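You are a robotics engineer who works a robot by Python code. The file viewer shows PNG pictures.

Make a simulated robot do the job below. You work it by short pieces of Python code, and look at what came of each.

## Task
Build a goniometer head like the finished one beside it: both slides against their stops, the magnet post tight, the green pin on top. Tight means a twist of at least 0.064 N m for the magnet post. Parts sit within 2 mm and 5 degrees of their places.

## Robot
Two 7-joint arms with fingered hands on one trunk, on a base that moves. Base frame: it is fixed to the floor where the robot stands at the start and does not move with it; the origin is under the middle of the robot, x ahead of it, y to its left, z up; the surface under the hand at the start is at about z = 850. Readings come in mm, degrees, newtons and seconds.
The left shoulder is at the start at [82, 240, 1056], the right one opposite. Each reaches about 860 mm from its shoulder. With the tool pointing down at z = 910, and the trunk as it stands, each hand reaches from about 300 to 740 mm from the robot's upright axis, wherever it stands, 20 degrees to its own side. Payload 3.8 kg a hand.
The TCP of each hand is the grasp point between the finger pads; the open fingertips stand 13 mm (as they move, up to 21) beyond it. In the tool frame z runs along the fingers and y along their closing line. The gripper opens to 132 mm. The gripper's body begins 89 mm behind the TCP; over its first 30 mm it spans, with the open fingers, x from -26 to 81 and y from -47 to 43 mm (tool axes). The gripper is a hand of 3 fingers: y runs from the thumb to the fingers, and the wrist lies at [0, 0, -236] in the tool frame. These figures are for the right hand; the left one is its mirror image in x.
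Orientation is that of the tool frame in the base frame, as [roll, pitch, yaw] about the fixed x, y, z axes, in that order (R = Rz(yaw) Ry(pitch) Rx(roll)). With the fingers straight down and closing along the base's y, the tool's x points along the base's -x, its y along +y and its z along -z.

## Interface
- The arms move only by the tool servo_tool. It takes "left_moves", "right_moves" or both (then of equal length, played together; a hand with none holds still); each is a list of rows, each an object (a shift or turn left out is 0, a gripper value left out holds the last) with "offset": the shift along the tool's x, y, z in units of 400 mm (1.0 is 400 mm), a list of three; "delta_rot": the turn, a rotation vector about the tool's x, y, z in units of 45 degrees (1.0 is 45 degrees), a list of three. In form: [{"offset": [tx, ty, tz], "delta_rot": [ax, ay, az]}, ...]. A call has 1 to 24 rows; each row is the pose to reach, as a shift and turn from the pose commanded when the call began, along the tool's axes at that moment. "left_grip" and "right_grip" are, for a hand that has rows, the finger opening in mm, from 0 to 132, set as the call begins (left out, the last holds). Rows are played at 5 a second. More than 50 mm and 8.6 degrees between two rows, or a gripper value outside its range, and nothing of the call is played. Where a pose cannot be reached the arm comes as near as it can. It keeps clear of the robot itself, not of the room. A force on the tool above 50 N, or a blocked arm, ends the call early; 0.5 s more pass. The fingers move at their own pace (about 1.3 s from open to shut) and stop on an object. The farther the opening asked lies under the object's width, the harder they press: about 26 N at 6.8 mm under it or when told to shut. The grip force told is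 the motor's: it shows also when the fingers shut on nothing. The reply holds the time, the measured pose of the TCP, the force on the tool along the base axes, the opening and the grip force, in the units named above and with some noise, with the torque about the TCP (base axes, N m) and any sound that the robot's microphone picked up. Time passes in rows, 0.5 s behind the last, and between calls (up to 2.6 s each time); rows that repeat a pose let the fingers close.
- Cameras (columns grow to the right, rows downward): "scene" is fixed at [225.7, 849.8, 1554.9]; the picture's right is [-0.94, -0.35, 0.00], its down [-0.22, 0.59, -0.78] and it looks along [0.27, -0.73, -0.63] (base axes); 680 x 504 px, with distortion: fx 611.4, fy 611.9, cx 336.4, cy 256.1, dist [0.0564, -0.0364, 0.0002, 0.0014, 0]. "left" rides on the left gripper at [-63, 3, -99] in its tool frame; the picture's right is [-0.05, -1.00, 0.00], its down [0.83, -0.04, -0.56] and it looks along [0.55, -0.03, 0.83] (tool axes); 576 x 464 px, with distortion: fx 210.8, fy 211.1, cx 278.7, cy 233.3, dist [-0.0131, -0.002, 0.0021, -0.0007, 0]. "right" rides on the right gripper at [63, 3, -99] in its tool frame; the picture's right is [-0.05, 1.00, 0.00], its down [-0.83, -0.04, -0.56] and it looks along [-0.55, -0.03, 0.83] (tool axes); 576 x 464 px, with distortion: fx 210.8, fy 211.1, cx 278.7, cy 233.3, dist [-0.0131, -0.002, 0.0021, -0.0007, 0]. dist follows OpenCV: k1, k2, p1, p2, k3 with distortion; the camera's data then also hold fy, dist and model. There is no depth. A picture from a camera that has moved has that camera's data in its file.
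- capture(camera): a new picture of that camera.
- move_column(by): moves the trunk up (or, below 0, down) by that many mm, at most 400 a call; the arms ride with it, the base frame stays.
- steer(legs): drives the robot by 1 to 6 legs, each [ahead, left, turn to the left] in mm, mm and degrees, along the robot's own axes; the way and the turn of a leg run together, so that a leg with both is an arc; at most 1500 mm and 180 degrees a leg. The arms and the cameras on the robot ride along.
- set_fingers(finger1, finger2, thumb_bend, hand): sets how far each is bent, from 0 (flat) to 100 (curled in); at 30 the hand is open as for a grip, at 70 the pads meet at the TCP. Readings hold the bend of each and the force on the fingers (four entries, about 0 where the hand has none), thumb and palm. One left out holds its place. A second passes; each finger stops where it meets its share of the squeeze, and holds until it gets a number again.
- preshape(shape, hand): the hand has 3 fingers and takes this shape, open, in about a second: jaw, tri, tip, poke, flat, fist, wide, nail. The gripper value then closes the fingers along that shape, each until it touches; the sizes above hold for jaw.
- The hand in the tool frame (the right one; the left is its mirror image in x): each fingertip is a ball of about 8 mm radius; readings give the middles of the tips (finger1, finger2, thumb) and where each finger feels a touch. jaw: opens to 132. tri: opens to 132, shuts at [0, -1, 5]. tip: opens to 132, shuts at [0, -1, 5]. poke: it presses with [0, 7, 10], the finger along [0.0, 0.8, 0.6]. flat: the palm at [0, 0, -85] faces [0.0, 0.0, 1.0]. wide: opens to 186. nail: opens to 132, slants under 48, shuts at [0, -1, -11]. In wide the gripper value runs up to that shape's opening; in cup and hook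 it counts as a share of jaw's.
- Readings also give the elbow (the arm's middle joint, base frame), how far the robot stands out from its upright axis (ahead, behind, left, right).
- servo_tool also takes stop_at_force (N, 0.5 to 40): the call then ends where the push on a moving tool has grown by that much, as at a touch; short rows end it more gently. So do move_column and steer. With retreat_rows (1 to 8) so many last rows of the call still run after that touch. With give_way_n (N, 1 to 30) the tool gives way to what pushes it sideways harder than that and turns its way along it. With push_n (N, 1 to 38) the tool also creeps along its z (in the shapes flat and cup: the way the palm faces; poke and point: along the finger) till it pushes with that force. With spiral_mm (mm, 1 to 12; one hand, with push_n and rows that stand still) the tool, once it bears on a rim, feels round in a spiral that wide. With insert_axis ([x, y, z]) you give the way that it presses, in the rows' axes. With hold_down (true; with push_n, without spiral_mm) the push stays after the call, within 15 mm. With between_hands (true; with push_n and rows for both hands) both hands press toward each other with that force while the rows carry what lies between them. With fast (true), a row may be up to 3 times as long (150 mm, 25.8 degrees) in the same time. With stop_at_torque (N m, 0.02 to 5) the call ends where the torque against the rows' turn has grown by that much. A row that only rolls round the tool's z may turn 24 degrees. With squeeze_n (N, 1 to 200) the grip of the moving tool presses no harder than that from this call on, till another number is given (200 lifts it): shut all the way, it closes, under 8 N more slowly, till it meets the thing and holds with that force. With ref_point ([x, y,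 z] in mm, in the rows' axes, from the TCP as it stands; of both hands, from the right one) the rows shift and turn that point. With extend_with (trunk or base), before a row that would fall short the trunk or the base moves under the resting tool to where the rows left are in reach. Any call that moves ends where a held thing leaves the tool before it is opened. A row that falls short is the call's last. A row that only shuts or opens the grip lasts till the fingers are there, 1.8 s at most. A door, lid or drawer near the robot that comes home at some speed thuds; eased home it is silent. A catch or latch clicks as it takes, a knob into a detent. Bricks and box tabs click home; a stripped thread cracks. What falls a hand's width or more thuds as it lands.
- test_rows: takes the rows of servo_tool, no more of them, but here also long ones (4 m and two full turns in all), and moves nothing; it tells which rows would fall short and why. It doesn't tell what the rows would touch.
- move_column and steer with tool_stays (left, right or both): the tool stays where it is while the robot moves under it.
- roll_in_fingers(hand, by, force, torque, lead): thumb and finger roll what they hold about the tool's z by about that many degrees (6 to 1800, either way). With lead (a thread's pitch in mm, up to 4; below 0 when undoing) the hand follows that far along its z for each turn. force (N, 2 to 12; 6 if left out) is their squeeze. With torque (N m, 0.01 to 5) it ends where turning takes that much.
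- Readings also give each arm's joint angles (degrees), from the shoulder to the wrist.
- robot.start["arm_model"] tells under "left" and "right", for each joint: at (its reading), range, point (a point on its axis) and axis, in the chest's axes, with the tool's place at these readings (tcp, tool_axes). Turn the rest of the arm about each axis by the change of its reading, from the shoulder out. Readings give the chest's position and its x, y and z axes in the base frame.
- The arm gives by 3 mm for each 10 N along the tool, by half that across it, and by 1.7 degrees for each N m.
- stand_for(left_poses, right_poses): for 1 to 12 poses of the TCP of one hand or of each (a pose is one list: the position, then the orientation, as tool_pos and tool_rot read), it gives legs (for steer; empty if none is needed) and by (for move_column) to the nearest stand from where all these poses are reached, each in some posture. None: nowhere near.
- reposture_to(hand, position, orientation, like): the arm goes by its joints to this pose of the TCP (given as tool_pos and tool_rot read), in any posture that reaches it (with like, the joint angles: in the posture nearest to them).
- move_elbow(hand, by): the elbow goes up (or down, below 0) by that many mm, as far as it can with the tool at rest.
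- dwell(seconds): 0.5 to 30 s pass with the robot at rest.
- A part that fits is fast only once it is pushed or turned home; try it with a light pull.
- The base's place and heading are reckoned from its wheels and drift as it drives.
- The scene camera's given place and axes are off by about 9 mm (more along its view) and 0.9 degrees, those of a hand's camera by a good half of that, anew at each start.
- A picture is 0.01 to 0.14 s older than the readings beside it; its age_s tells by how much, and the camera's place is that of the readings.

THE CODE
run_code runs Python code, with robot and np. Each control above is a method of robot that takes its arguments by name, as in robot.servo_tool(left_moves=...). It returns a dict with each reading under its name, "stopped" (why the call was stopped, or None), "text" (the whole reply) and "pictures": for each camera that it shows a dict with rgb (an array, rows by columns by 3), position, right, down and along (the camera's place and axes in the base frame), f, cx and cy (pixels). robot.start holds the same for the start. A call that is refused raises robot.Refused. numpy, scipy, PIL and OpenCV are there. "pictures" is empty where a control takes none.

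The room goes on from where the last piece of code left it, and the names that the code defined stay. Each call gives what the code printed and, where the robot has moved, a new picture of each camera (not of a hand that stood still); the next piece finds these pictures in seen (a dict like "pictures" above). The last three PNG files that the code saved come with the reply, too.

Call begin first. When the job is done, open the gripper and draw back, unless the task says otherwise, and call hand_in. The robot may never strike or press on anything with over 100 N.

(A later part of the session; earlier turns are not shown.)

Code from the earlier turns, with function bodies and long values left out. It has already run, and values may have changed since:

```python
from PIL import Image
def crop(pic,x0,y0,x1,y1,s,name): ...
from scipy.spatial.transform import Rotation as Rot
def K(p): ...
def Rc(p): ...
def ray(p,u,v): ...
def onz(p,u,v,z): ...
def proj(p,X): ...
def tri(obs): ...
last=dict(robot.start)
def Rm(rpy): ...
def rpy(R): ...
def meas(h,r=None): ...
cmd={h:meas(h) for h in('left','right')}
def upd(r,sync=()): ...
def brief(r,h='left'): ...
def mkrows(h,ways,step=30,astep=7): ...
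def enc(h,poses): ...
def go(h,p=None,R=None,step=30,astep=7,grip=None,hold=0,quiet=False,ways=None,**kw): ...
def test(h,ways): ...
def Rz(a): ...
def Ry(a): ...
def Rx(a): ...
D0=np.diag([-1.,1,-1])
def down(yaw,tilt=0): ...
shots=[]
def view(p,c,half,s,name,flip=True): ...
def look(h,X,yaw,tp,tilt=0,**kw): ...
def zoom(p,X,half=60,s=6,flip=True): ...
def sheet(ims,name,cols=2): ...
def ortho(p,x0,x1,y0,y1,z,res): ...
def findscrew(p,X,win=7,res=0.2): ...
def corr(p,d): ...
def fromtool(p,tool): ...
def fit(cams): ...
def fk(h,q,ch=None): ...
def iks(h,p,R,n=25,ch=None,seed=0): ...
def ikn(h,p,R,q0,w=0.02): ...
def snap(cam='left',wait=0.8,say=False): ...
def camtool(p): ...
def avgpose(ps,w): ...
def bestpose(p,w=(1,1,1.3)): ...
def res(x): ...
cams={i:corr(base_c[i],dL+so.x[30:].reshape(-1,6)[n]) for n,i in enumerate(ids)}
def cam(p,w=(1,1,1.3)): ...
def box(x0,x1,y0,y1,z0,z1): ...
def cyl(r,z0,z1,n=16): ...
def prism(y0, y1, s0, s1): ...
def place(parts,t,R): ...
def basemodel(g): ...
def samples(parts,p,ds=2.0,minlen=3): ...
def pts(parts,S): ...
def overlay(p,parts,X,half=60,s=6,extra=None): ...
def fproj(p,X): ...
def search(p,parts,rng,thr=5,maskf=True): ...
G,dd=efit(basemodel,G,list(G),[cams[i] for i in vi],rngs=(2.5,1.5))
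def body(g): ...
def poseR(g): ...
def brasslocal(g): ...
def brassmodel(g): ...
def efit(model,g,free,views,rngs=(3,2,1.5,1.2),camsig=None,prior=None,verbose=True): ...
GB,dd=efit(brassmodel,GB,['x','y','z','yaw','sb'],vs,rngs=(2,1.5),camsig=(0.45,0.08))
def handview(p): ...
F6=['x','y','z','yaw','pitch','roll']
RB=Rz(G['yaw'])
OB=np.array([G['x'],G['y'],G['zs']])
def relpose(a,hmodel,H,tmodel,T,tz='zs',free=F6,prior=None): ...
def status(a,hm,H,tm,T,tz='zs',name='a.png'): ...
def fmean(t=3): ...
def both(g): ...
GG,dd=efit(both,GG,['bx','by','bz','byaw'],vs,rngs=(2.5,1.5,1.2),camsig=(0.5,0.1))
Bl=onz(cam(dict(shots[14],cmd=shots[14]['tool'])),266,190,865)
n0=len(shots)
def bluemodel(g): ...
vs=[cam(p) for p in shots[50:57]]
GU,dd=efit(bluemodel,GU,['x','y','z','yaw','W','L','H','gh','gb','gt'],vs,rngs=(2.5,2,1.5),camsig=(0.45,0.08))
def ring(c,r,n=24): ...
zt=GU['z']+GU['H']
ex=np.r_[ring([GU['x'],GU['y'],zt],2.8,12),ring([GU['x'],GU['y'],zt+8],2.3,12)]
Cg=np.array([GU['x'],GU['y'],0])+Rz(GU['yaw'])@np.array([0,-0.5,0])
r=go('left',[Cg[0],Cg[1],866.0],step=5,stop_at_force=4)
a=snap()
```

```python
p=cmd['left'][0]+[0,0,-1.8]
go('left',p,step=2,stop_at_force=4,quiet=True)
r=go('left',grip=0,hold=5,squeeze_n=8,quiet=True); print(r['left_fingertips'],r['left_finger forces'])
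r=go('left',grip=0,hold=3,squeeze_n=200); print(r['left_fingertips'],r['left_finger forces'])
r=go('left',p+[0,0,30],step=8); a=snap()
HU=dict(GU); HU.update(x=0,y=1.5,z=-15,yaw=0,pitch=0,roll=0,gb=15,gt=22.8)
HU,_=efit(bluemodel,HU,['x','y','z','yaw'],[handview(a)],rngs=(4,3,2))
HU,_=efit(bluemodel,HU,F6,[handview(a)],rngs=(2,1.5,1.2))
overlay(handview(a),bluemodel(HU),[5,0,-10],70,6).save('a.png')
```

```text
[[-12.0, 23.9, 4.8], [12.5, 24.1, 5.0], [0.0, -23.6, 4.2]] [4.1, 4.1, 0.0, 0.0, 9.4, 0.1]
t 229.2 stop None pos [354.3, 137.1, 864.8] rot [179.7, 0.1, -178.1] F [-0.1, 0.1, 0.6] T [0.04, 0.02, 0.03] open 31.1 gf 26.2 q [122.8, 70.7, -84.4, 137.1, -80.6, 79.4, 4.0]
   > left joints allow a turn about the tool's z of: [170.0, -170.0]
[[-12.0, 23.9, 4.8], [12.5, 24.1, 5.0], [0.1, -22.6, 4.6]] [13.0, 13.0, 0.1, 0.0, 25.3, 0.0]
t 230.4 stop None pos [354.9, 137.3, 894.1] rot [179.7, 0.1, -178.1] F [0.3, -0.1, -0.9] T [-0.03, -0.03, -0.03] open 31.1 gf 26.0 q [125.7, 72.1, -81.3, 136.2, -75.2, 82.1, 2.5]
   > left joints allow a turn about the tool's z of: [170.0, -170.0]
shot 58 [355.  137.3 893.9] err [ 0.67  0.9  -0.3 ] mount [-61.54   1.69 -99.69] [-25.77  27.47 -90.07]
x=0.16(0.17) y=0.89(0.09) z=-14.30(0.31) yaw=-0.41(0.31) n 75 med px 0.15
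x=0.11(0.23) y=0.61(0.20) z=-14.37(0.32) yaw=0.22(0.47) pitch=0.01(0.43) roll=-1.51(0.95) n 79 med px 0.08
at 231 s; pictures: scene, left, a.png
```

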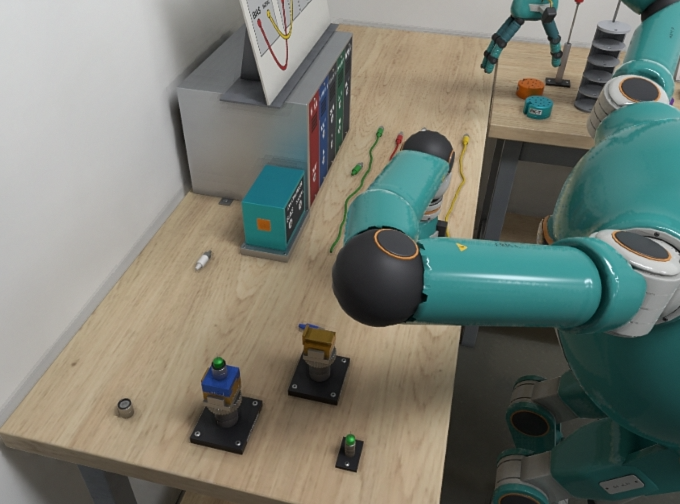

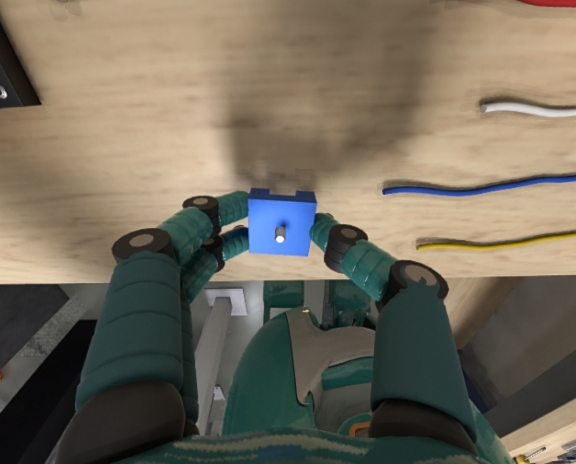

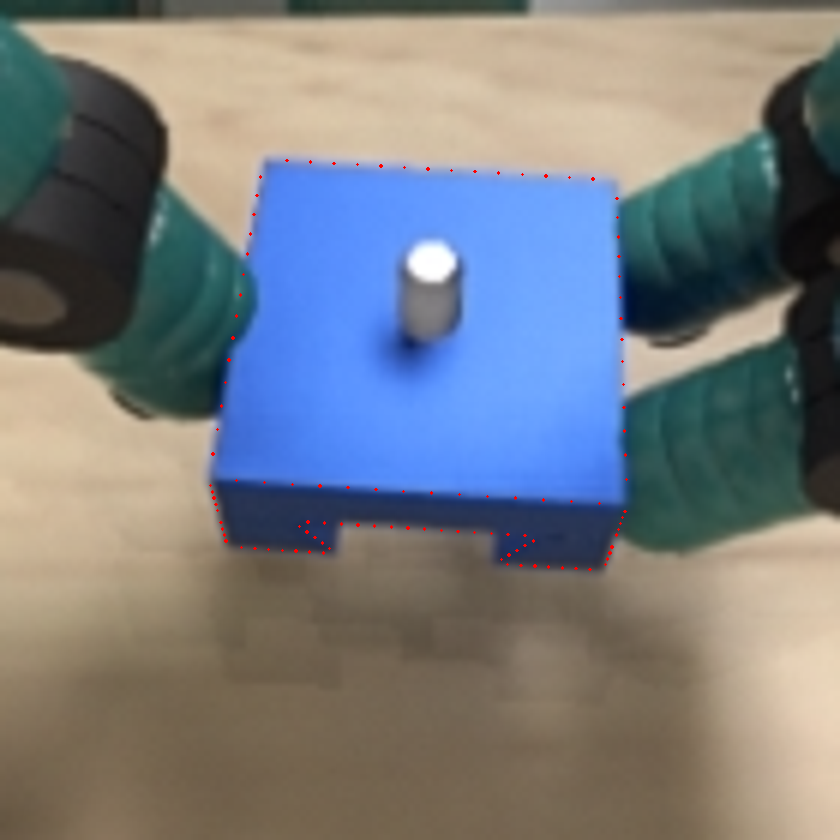

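```python
_=efit(bluemodel,HU,F6,[handview(shots[57])],rngs=(3,2,1.5,1.2))
OU=OB+np.array([0,0,15.1]); yb=G['yaw']
prU={'pitch':(0,.5),'roll':(0,.6),'yaw':(0,.5)}
def relU(a,H,name='a.png',hide=False):
    H2,_=efit(bluemodel,H,F6,[handview(a)],rngs=(2.5,1.5,1.2),prior=prU,verbose=False)
    tp,tR=bestpose(a); Rl=tR@D0.T
    pos=tp+Rl@np.array([H2['x'],H2['y'],H2['z']]); R=Rl@poseR(H2)
    occ=[(V@Rl.T+tp,[]) for V,E in bluemodel(H2)]
    m=lambda g: both(g)+occ
    T2,_=efit(m,GG,['x','y','zs','yaw','by'],[cam(a)],rngs=(2.5,1.5,1.2),prior={'zs':(G['zs'],0.5),'yaw':(G['yaw'],0.2),'by':(0,1)},verbose=False)
    Rt=Rz(T2['yaw']); rel=Rt.T@(pos-np.array([T2['x'],T2['y'],T2['zs']+15.1]))-[0,T2['by'],0]
    print('hand',[round(H2[k],2) for k in F6],'tgt',[round(T2[k],2) for k in('x','y','zs','yaw','by')],'REL',rel,np.degrees(Rot.from_matrix(Rt.T@R).as_rotvec()))
    sheet([overlay(handview(a),bluemodel(H2),[15,0,-15],70,6),overlay(cam(a),m(T2),OU,70,6)],name)
    return rel,H2
top=OU+RB@np.array([-9,-0.7,14.4+7.2+4])
go('left',ways=[([355,140,975],None),([390,290,985],down(yb)),([top[0],top[1],985],None)],step=25,quiet=True)
go('left',top,step=6,stop_at_force=4); a=snap()
rel,HU=relU(a,HU)
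F0,T0=fmean(3)
```

```text
x=0.30(0.21) y=0.98(0.19) z=-16.36(0.30) yaw=-0.29(0.41) pitch=-0.12(0.43) roll=0.12(0.89) n 94 med px 0.08
t 235.7 stop None pos [425.0, 326.9, 959.3] rot [179.7, 0.0, -173.6] F [-1.2, -0.2, 0.5] T [0.01, 0.01, 0.0] open 30.5 gf 26.7 q [122.5, 100.1, -78.1, 118.8, -70.2, 94.1, -36.6]
   > left joints allow a turn about the tool's z of: [130.0, -210.0]
shot 59 [425.  326.9 959.6] err [ 1.1  -0.51  0.07] mount [-61.03   3.49 -98.66] [-26.04  27.45 -90.15]
hand [0.28, 0.74, -14.33, -0.12, -0.01, -0.36] tgt [432.51, 328.65, 918.88, 6.74, -0.14] REL [-8.37  0.38 11.14] [-0.16 -0.13 -0.27]
mean F [-0.1  0.3 -0.1] T [-0.03  0.03 -0.04] pos [425.0, 326.8, 959.6] [179.7, 0.3, -173.6]
at 240 s; pictures: scene, left, a.png
```

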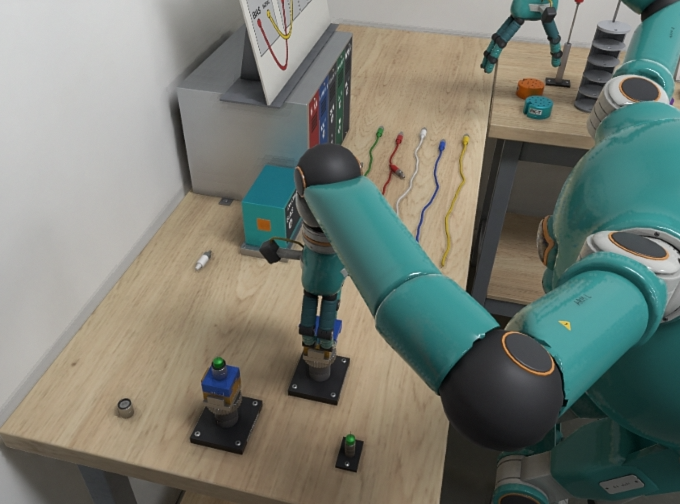

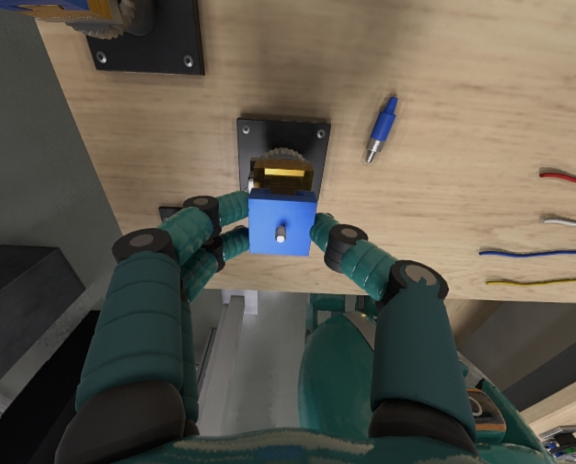

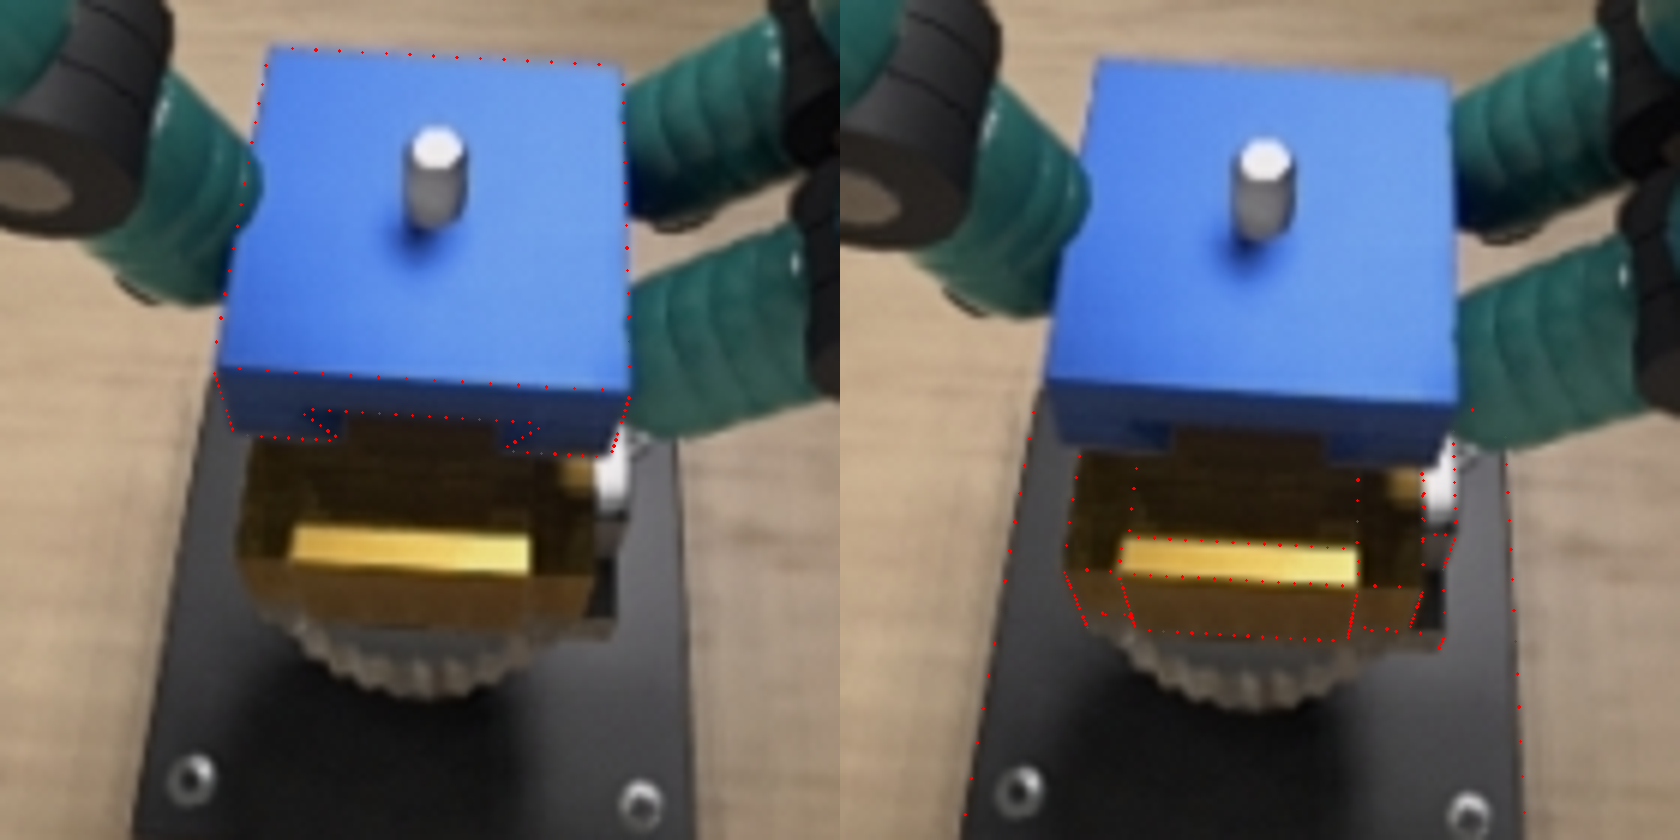

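```python
zc=cmd['left'][0].copy()
for dz in np.arange(2,7.1,0.5):
    go('left',zc-[0,0,dz],quiet=True,stop_at_force=6); print(dz,end=' '); F,T=fmean(1.0)
    if F[2]-F0[2]>3.5: break
go('left',zc,quiet=True)
```

```text
2.0 mean F [-1.  -0.1 -0.4] T [ 0.02  0.   -0.01] pos [424.8, 328.1, 956.8] [179.7, 0.2, -173.6]
2.5 mean F [-0.7  0.1 -0.2] T [ 0.01 -0.01  0.06] pos [424.8, 328.1, 956.8] [179.7, 0.2, -173.6]
3.0 mean F [ 0.5 -0.7 -0.4] T [-0.01 -0.01 -0.02] pos [423.9, 328.5, 957.0] [179.7, 0.2, -173.6]
3.5 mean F [-0.9 -0.2  0.5] T [ 0.01  0.01 -0.01] pos [425.1, 328.4, 956.0] [179.7, 0.2, -173.6]
4.0 mean F [0.3 0.4 1. ] T [-0.01 -0.04  0.01] pos [425.2, 328.3, 955.7] [179.7, 0.3, -173.6]
4.5 mean F [-0.7  0.3  2.1] T [-0.02 -0.02  0.01] pos [425.1, 328.3, 955.5] [179.7, 0.3, -173.6]
5.0 mean F [0.9 0.4 2. ] T [ 0.   -0.03  0.03] pos [425.1, 328.3, 955.5] [179.7, 0.3, -173.6]
5.5 mean F [-0.5  0.   5.3] T [-0.03  0.01  0.  ] pos [423.6, 328.3, 956.1] [179.7, 0.3, -173.5]
at 252 s; pictures: scene
```

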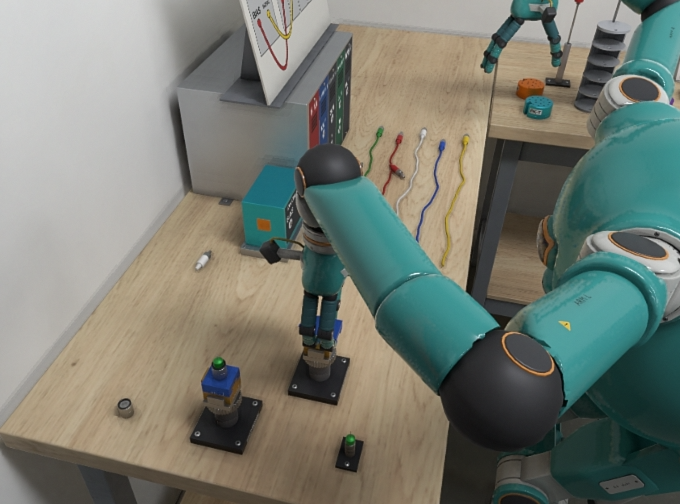

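```python
go('left',zc+RB@[-35,-0.3,0],step=10,quiet=True)
go('left',zc+RB@[-35,-0.3,-10],step=4,quiet=True,stop_at_force=4)
go('left',zc+RB@[-31,-0.3,-10],step=2,stop_at_force=4); a=snap()
rel,HU=relU(a,HU)
```

```text
t 255.6 stop None pos [392.3, 322.4, 949.8] rot [179.8, -0.1, -173.5] F [0.6, -0.4, -0.9] T [-0.03, 0.02, 0.0] open 30.9 gf 25.7 q [120.7, 103.9, -76.6, 125.8, -69.3, 92.5, -33.7]
   > left joints allow a turn about the tool's z of: [130.0, -200.0]
shot 60 [392.3 322.5 949.9] err [-0.85 -0.97  0.37] mount [-63.11   3.49 -98.8 ] [-26.01  27.36 -89.96]
hand [0.18, -0.02, -14.35, -0.07, -0.09, -0.08] tgt [432.86, 329.36, 919.73, 6.72, -0.28] REL [-40.5   -1.33   0.47] [ 0.04  0.02 -0.14]
at 256 s; pictures: scene, left, a.png
```

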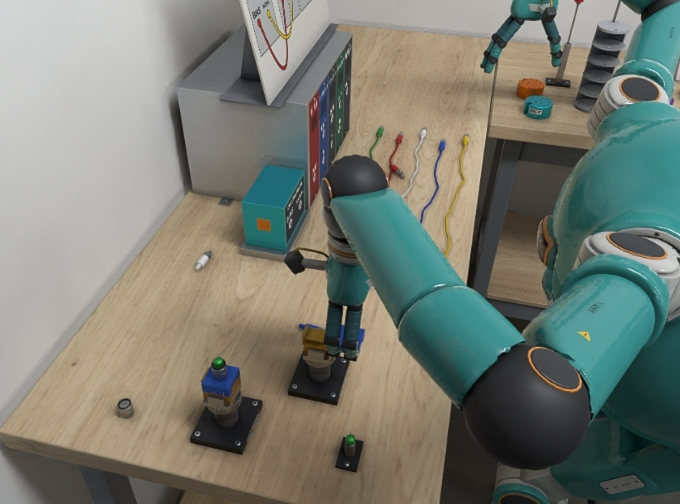

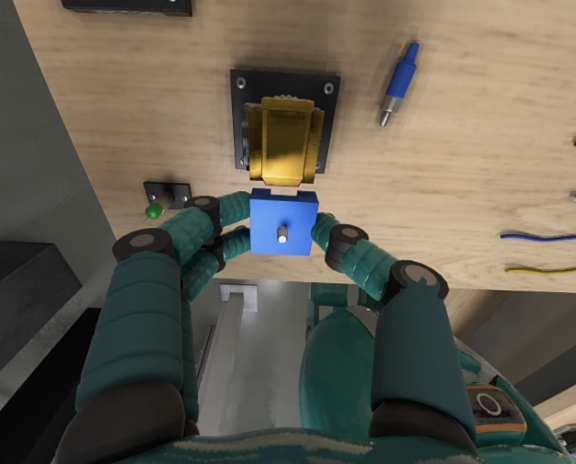

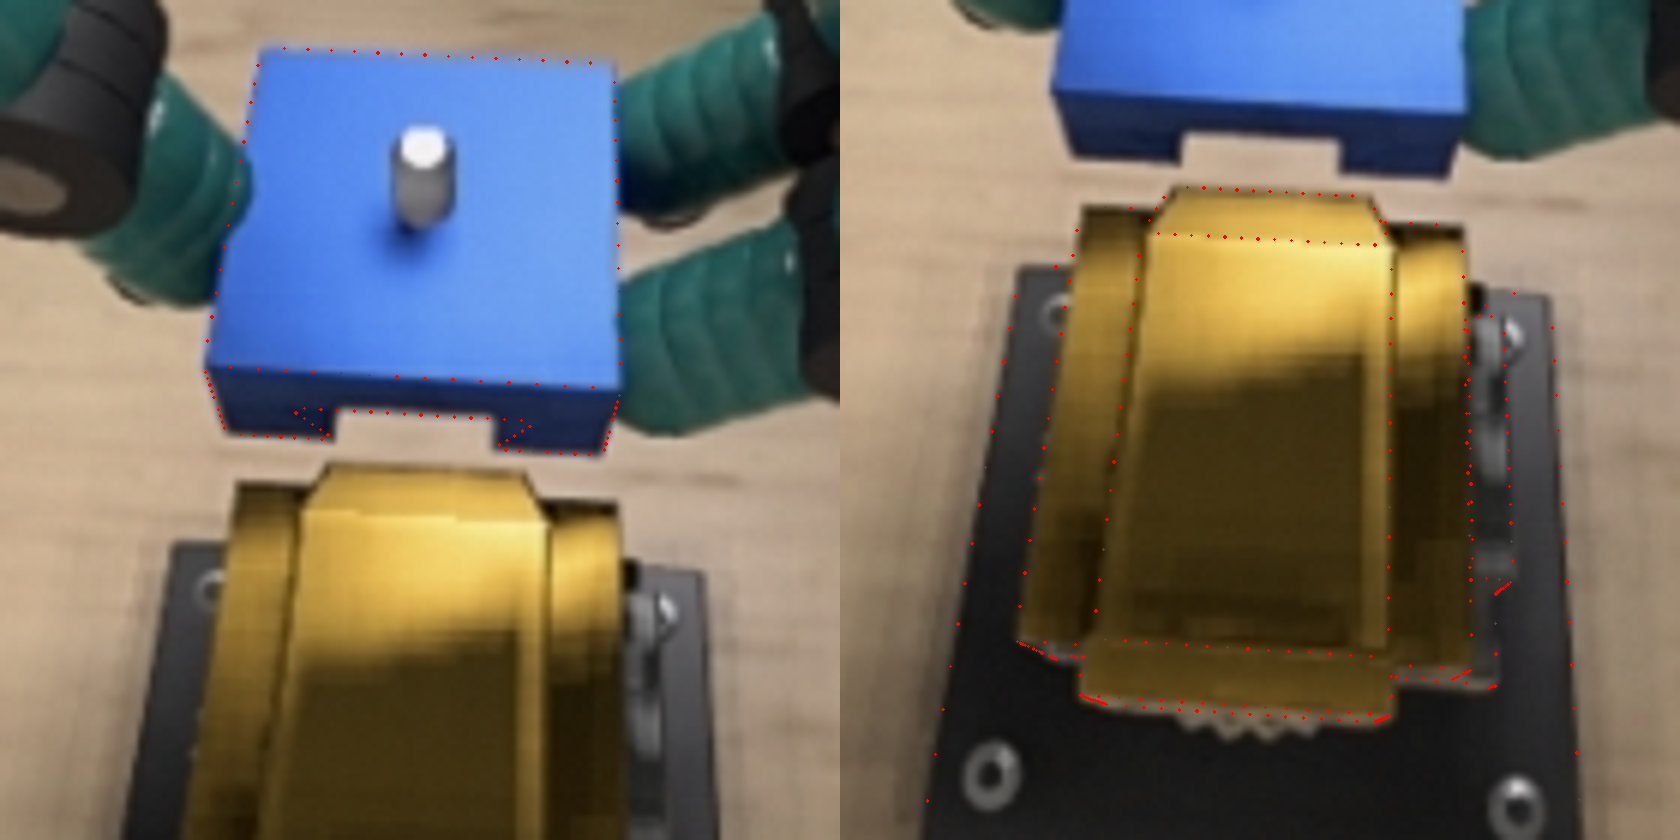

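```python
go('left',cmd['left'][0]+RB@[1.5,1.5,0],step=2,quiet=True,stop_at_force=4)
go('left',cmd['left'][0]+RB@[7,0,0],step=1.5,stop_at_force=5); a=snap()
rel,HU=relU(a,HU); print(RB.T@np.array(last['left_wrist_force']))
```

```text
t 258.5 stop None pos [400.7, 326.9, 948.7] rot [179.8, -0.1, -173.4] F [-0.3, 0.5, -0.3] T [0.01, -0.03, -0.02] open 30.9 gf 26.3 q [120.3, 103.3, -76.6, 124.0, -69.7, 92.7, -34.9]
   > left joints allow a turn about the tool's z of: [130.0, -200.0]
shot 61 [400.8 326.9 948.7] err [-0.62  0.94 -0.83] mount [-63.74   1.22 -99.91] [-25.94  27.54 -90.02]
hand [0.38, -0.07, -14.07, -0.13, 0.02, -0.23] tgt [433.33, 328.83, 918.88, 6.88, -0.18] REL [-31.78   1.02   1.23] [-0.14  0.15 -0.38]
[-1.09 -0.68 -0.9 ]
at 259 s; pictures: scene, left, a.png
```

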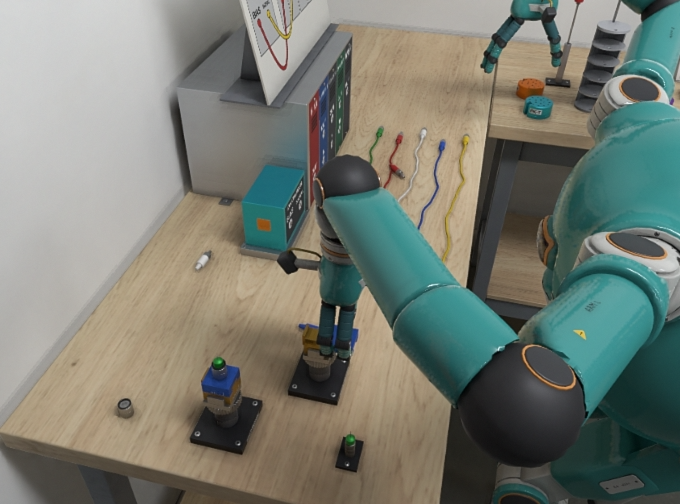

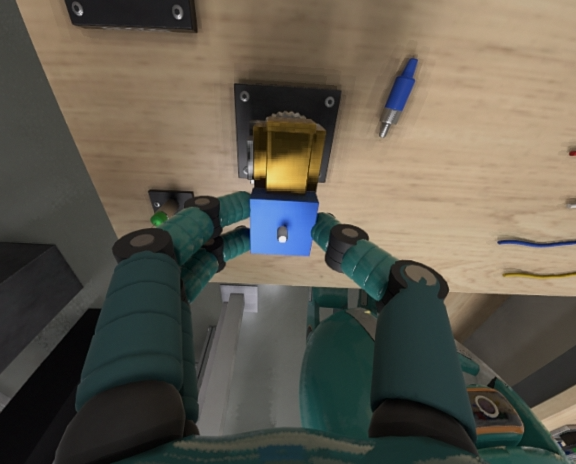

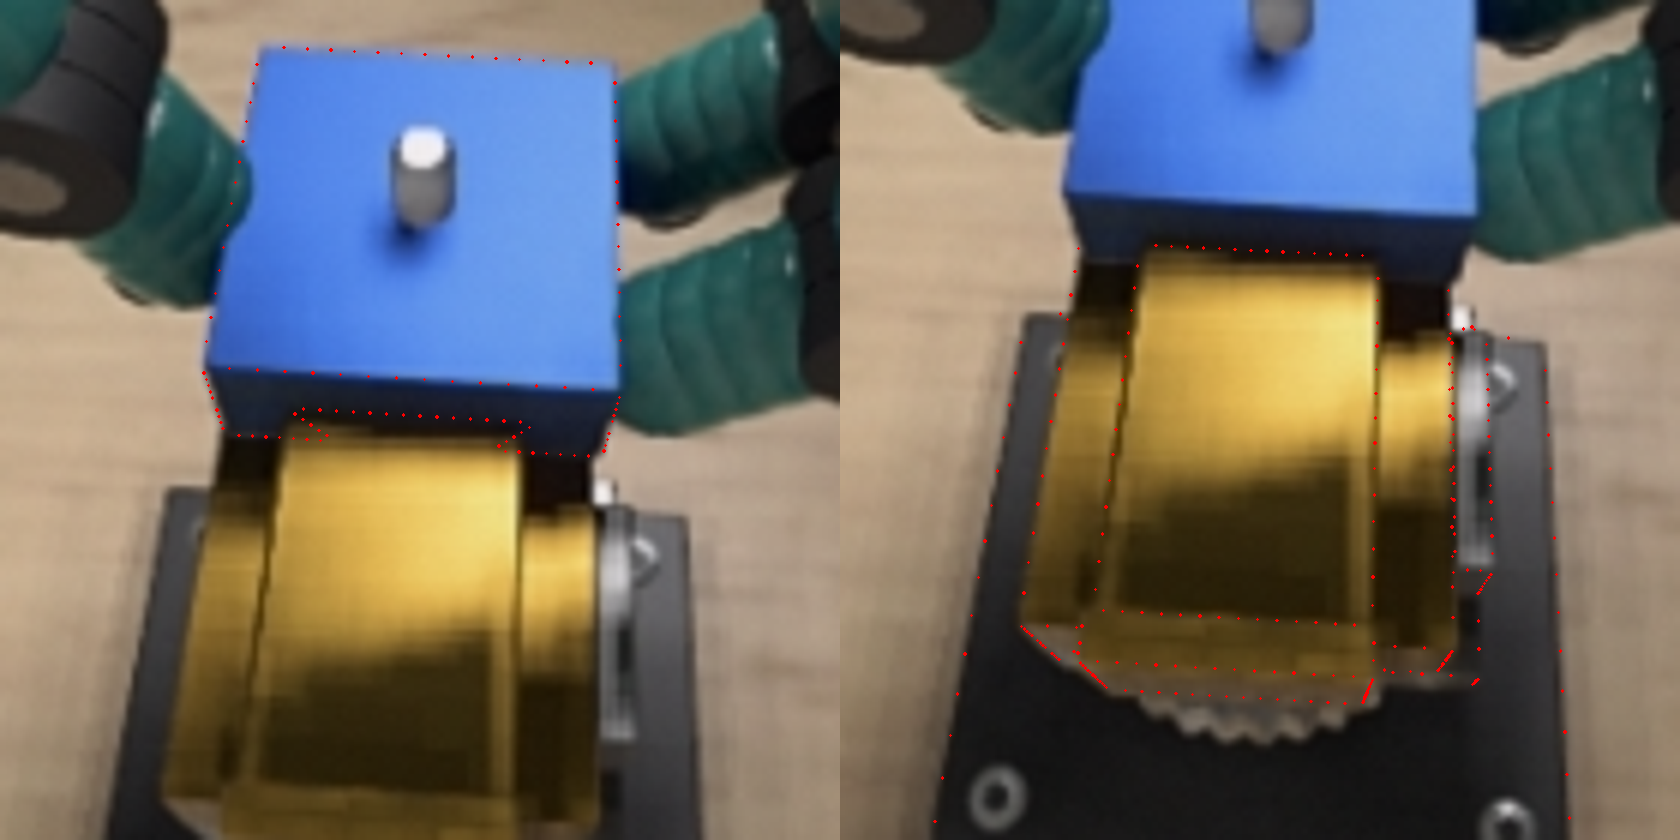

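```python
for d in ([5,-0.4,-0.4],[8,0,0],[8,0,0],[6,0,0],[3,0,0],[2,0,0],[1.5,0,0],[1.5,0,0],[1.5,0,0],[1.5,0,0]):
    r=go('left',cmd['left'][0]+RB@np.array(d),step=2,stop_at_force=9,quiet=True); F,T=fmean(1); print(RB.T@F)
    if r['stopped'] or np.linalg.norm(F-F0)>7: break
a=snap(); rel,HU=relU(a,HU)
```

```text
mean F [-0.7 -0.6 -1.9] T [ 0.02 -0.03 -0.01] pos [406.4, 326.1, 948.8] [179.8, -0.1, -173.4]
[-0.77 -0.51 -1.9 ]
mean F [ 0.3 -0.3 -0.3] T [-0.03  0.01 -0.01] pos [415.2, 326.5, 948.0] [179.8, -0.1, -173.4]
[ 0.26 -0.33 -0.3 ]
mean F [-0.7 -0.1  0.1] T [0.   0.01 0.  ] pos [422.3, 327.1, 948.8] [179.8, -0.1, -173.4]
[-0.71 -0.02  0.1 ]
mean F [-0.2 -0.6 -0.2] T [-0.01  0.    0.03] pos [428.0, 329.1, 949.5] [179.8, -0.1, -173.4]
[-0.27 -0.57 -0.2 ]
mean F [-0.8 -0.1  0.5] T [ 0.03  0.   -0.01] pos [430.2, 329.8, 950.0] [179.8, -0.1, -173.4]
[-0.81 -0.01  0.5 ]
mean F [ 0.7 -0.2 -0.6] T [-0.05  0.02  0.05] pos [432.2, 331.2, 948.9] [179.9, -0.1, -173.4]
[ 0.67 -0.28 -0.6 ]
mean F [-3.  -1.4  0.8] T [-0.04  0.02  0.09] pos [433.0, 328.8, 948.9] [179.8, -0.2, -173.4]
[-3.14 -1.04  0.8 ]
mean F [-4.8 -0.2  0.1] T [-0.01  0.03  0.04] pos [433.2, 328.6, 948.9] [179.8, -0.4, -173.4]
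[-4.79  0.37  0.1 ]
mean F [-7.6 -1.1 -0.2] T [-0.04  0.04  0.04] pos [433.4, 328.6, 948.9] [179.7, -0.5, -173.4]
[-7.68 -0.2  -0.2 ]
shot 62 [433.4 328.6 948.9] err [-4.31 -1.26 -0.23] mount [-63.17   3.28 -99.94] [-25.85  27.35 -89.99]
hand [-0.27, 0.07, -14.39, 0.17, -0.07, -0.04] tgt [433.84, 328.87, 919.13, 6.85, -0.11] REL [1.05 0.29 0.58] [ 0.13  0.24 -0.01]
at 277 s; pictures: scene, left, a.png
```

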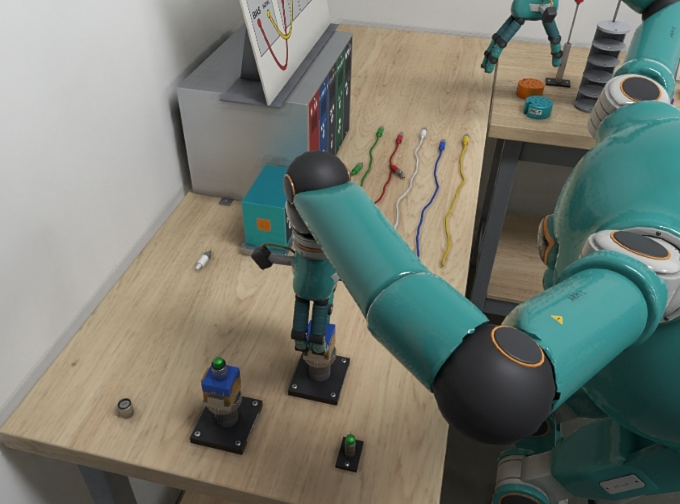

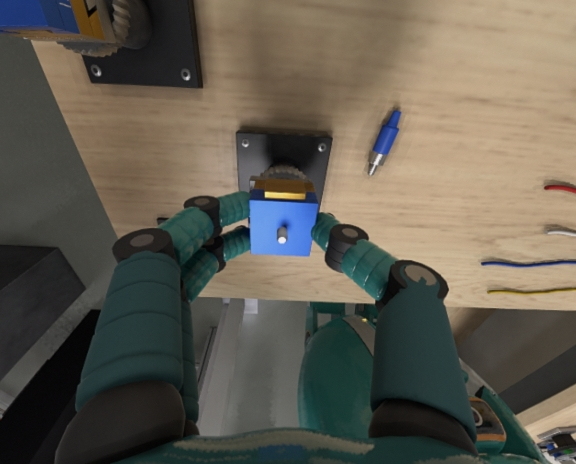

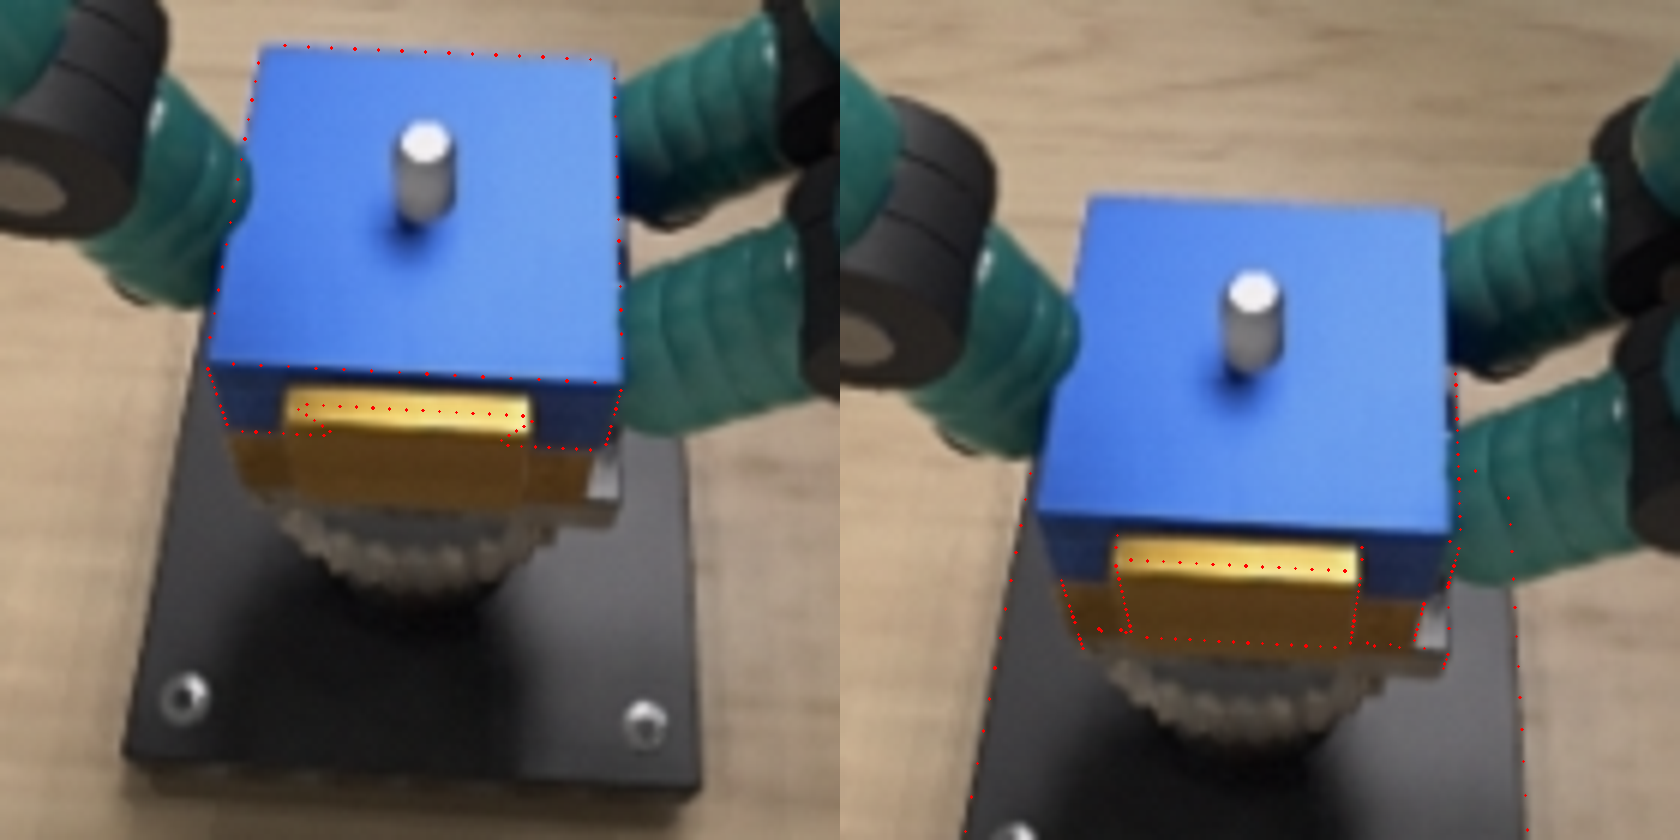

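```python
go('left',cmd['left'][0]+RB@np.array([-2.8,1.2,0]),step=1.5,quiet=True); F,T=fmean(1); print(RB.T@F)
go('left',grip=60,hold=4,quiet=True)
go('left',cmd['left'][0]+[0,0,45],step=10,quiet=True)
def stack(g):
    gu=dict(GU); o=np.array([g['x'],g['y'],g['zs']])+Rz(g['yaw'])@np.array([g['ux'],g['uy'],g['uz']])
    gu.update(x=o[0],y=o[1],z=o[2],yaw=g['yaw']+g['uyaw'],gb=15,gt=22.8); return both(g)+bluemodel(gu)
GS=dict(GG); GS.update(ux=0,uy=0,uz=15.2,uyaw=0)
def check(views,name='a.png',g=None,extra=None):
    g=g or GS; vs=[cam(p) for p in views]
    g2,dd=efit(stack,g,['by','ux','uy','uz','uyaw'],vs,rngs=(2.5,1.5,1.2),camsig=(0.5,0.1))
    sheet([overlay(corr(v,d),stack(g2),np.array([g['x'],g['y'],g['zs']+20]),55,5) for v,d in zip(vs,dd)],name,3); return g2
n0=len(shots)
go('left',[425,328,985],grip=110,quiet=True); snap()
go('left',[430,322,990],down(52),quiet=True); snap()
go('left',[433,322,985],down(97),quiet=True); snap()
GS=check(shots[n0:])
print('post',tri([(cam(shots[27]),352,331),(cams[8],311,235),(cams[4],97,182)]))
```

```text
mean F [-0.8 -2.8 -0.7] T [-0.03  0.03 -0.01] pos [433.0, 328.9, 948.9] [179.9, -0.3, -173.4]
[-1.12 -2.69 -0.7 ]
shot 63 [425.6 327.7 985.2] err [ 0.6 -0.3  0.2] mount [-62.4    3.25 -99.21] [-25.81  27.31 -90.06]
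shot 64 [430.1 322.3 990.4] err [0.1 0.3 0.4] mount [-61.51   3.7  -97.59] [-26.15  27.39 -90.06]
shot 65 [433.2 321.7 983.9] err [ 0.2 -0.3 -1.1] mount [ -62.97    1.91 -100.31] [-25.97  27.25 -90.07]
by=-0.05(0.10) ux=0.23(0.09) uy=0.26(0.09) uz=15.16(0.28) uyaw=0.04(0.21) n 684 med px 0.19
post (array([656.07, 480.39, 863.82]), [0.2, 0.5, 0.7])
at 288 s; pictures: scene, left, a.png
```

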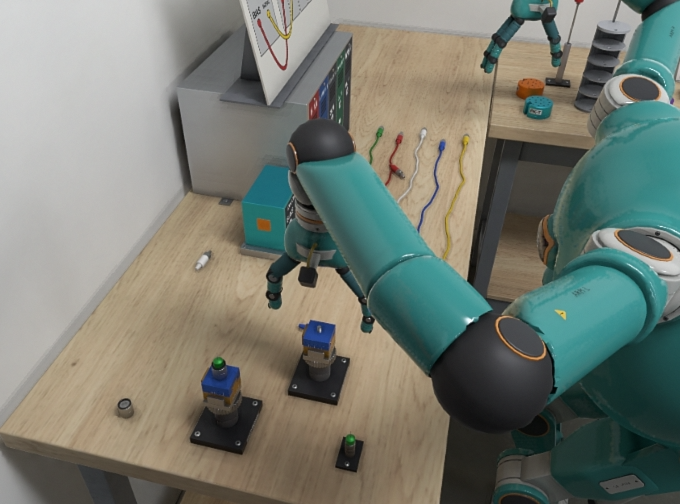

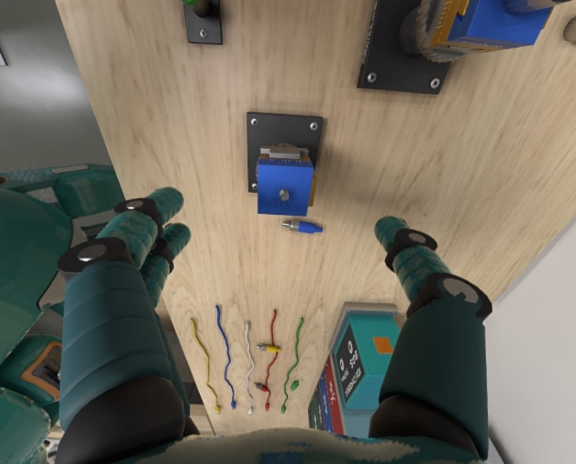

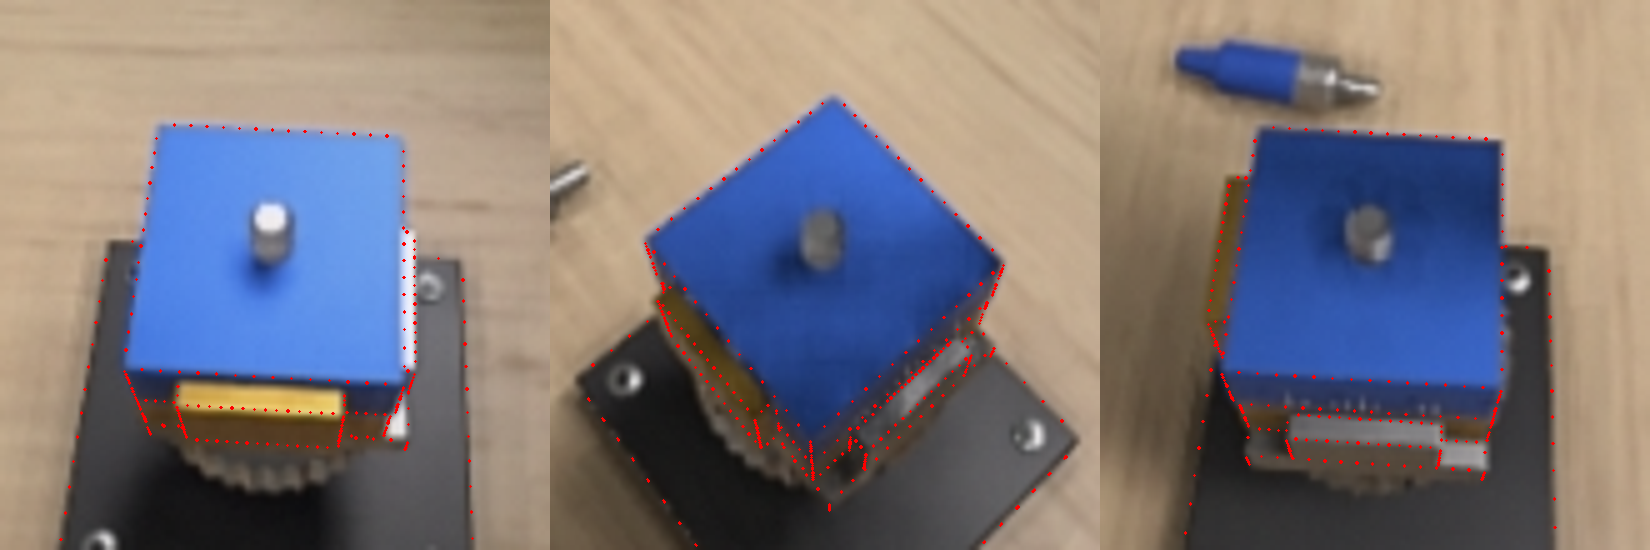

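```python
print('table corner',onz(cams[8],347,288,850),onz(cams[8],170,304,850),onz(cams[8],359,10,850))
for yaw in(7,-60,97):
    print(yaw);test('left',[([433,322,1040],None),([600,420,1040],down(yaw)),([656,480,1030],down(yaw)),([656,480,950],down(yaw)),([656,480,865],down(yaw))])
print(robot.stand_for(left_poses=[[656,480,865,180,0,180],[656,480,1030,180,0,180],[433,329,965,180,0,180]])['text'])
```

```text
table corner [799.82 563.86 850.  ] [840.66 187.14 850.  ] [397.18 514.68 850.  ]
7
left hand would fall short: row 4, 5 (row 4: the arm is stretched; short by 29.0 mm and 0.0 degrees; another posture of the arm reaches the last pose; with extend_with the robot looks for a place from which the rows are in reach)
left fingertips at the last pose, as now bent (base frame): [[660.0, 544.0, 860.0], [636.0, 541.0, 860.0], [664.0, 417.0, 861.0]]
-60
left hand would fall short: row 5, 6 (row 5: the arm is stretched; short by 28.0 mm and 0.0 degrees; another posture of the arm reaches the last pose; with extend_with the robot looks for a place from which the rows are in reach)
left fingertips at the last pose, as now bent (base frame): [[717.0, 501.0, 860.0], [705.0, 522.0, 860.0], [601.0, 448.0, 861.0]]
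97
left hand would fall short: row 3, 4 (row 3: the arm is stretched; short by 28.0 mm and 0.0 degrees; another posture of the arm reaches the last pose; with extend_with the robot looks for a place from which the rows are in reach)
left fingertips at the last pose, as now bent (base frame): [[592.0, 484.0, 860.0], [595.0, 461.0, 860.0], [720.0, 488.0, 861.0]]
legs: [[75.0, 150.0, 0.0], [0.0, 0.0, -15.0]]
by: 0.0
at 288 s; pictures: scene
```

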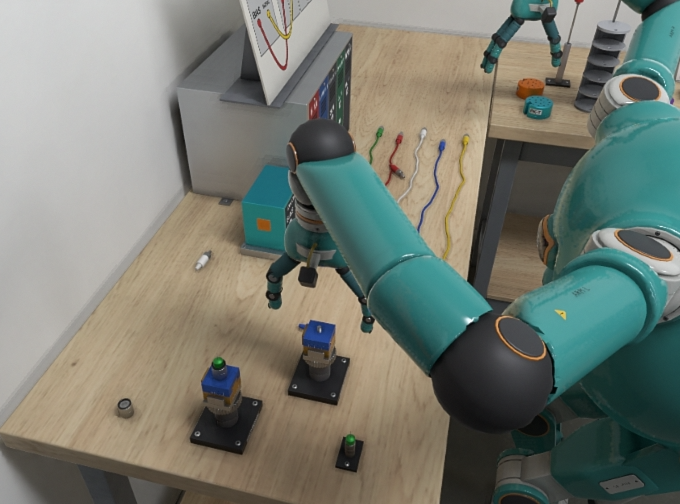

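```python
go('left',[440,310,1070],down(30),quiet=True,grip=132)
print(last['chest position'],last['chest axes'],last['stands out'],last['trunk travel left (down, up)'])
r=upd(robot.move_column(by=-30),sync=('left','right')); brief(r); print(r['chest position'],r['chest axes'],r['stands out'],r['right_tool_pos'],r['robot x, y, heading'])
```

```text
[45.0, -0.2, 1063.9] [[0.8854, 0.0, -0.4648], [0.0, 1.0, 0.0001], [0.4648, 0.0, 0.8854]] [519.0, 280.0, 567.0, 617.0] [-365.0, 117.0]
t 291.6 stop None pos [439.4, 310.1, 1038.9] rot [-180.0, -0.2, -150.0] F [0.1, 0.5, -0.7] T [0.02, 0.02, 0.01] open 132.0 gf 0.0 q [123.0, 90.5, -55.1, 105.3, -65.1, 115.4, -8.6]
[49.6, 0.3, 1033.0] [[0.8634, 0.0, -0.5045], [-0.0001, 1.0, -0.0001], [0.5045, 0.0001, 0.8634]] [519.0, 281.0, 568.0, 576.0] [290.2, -429.5, 1029.3] [2.4, -1.3, -0.0]
at 292 s; pictures: scene, right, left
```

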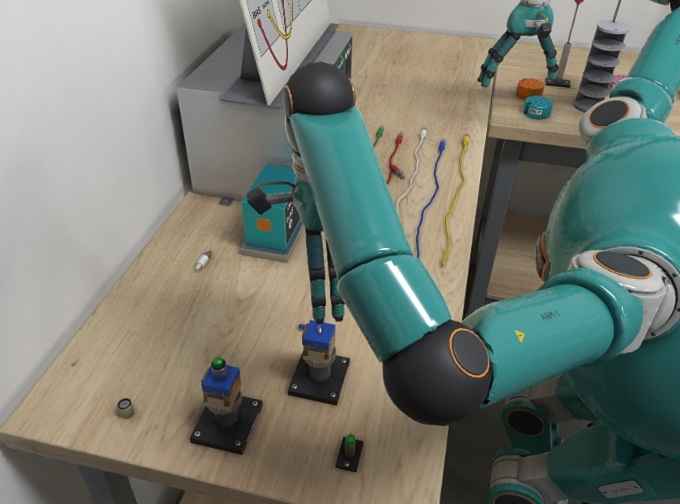

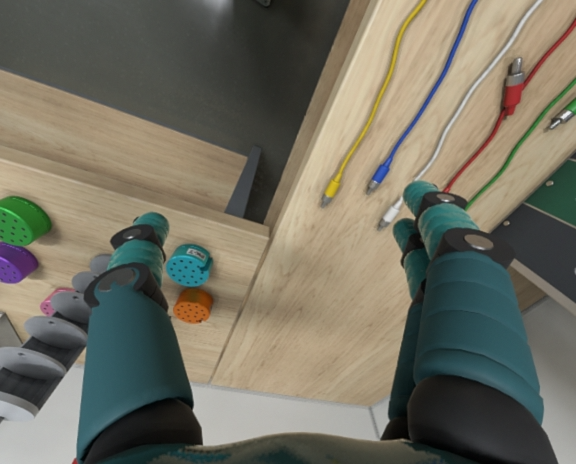

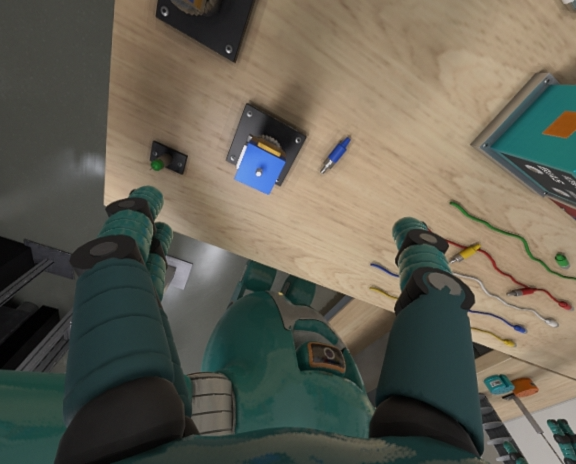

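```python
r=upd(robot.move_column(by=30),sync=('left','right')); print(r['chest position'],r['left_tool_pos'],r['right_tool_pos'])
L0=robot.start['pictures']['left']
for n,(u,v,z) in dict(toeL=(303,150,0),toeR=(388,155,0),plate=(250,258,0),thing=(180,288,0),box=(90,225,0),tcorner=(180,127,850),tedge=(470,112,850)).items(): print(n,onz(L0,u,v,z).round(0))
print('legplate',onz(shots[14],229,299,0).round(0))
R0=robot.start['pictures']['right']
print('toes',onz(R0,240,60,0).round(0),onz(R0,290,57,0).round(0),onz(shots[15],280,42,0).round(0),onz(shots[15],333,38,0).round(0))
Image.fromarray(shots[14]['rgb']).resize((1152,928),Image.BICUBIC).save('a.png')
```

```text
[44.2, 0.3, 1064.1] [440.8, 309.0, 1068.8] [291.4, -429.9, 1057.9]
toeL [ 18. 138.   0.]
toeR [  18. -378.    0.]
plate [-837.  473.    0.]
thing [-1225.  1116.     0.]
box [-579. 1644.    0.]
tcorner [227. 489. 850.]
tedge [285. -75. 850.]
legplate [-860.  431.    0.]
toes [  97. -110.    0.] [ 98. 118.   0.] [ 100. -111.    0.] [ 98. 101.   0.]
at 293 s; pictures: scene, right, left, a.png
```

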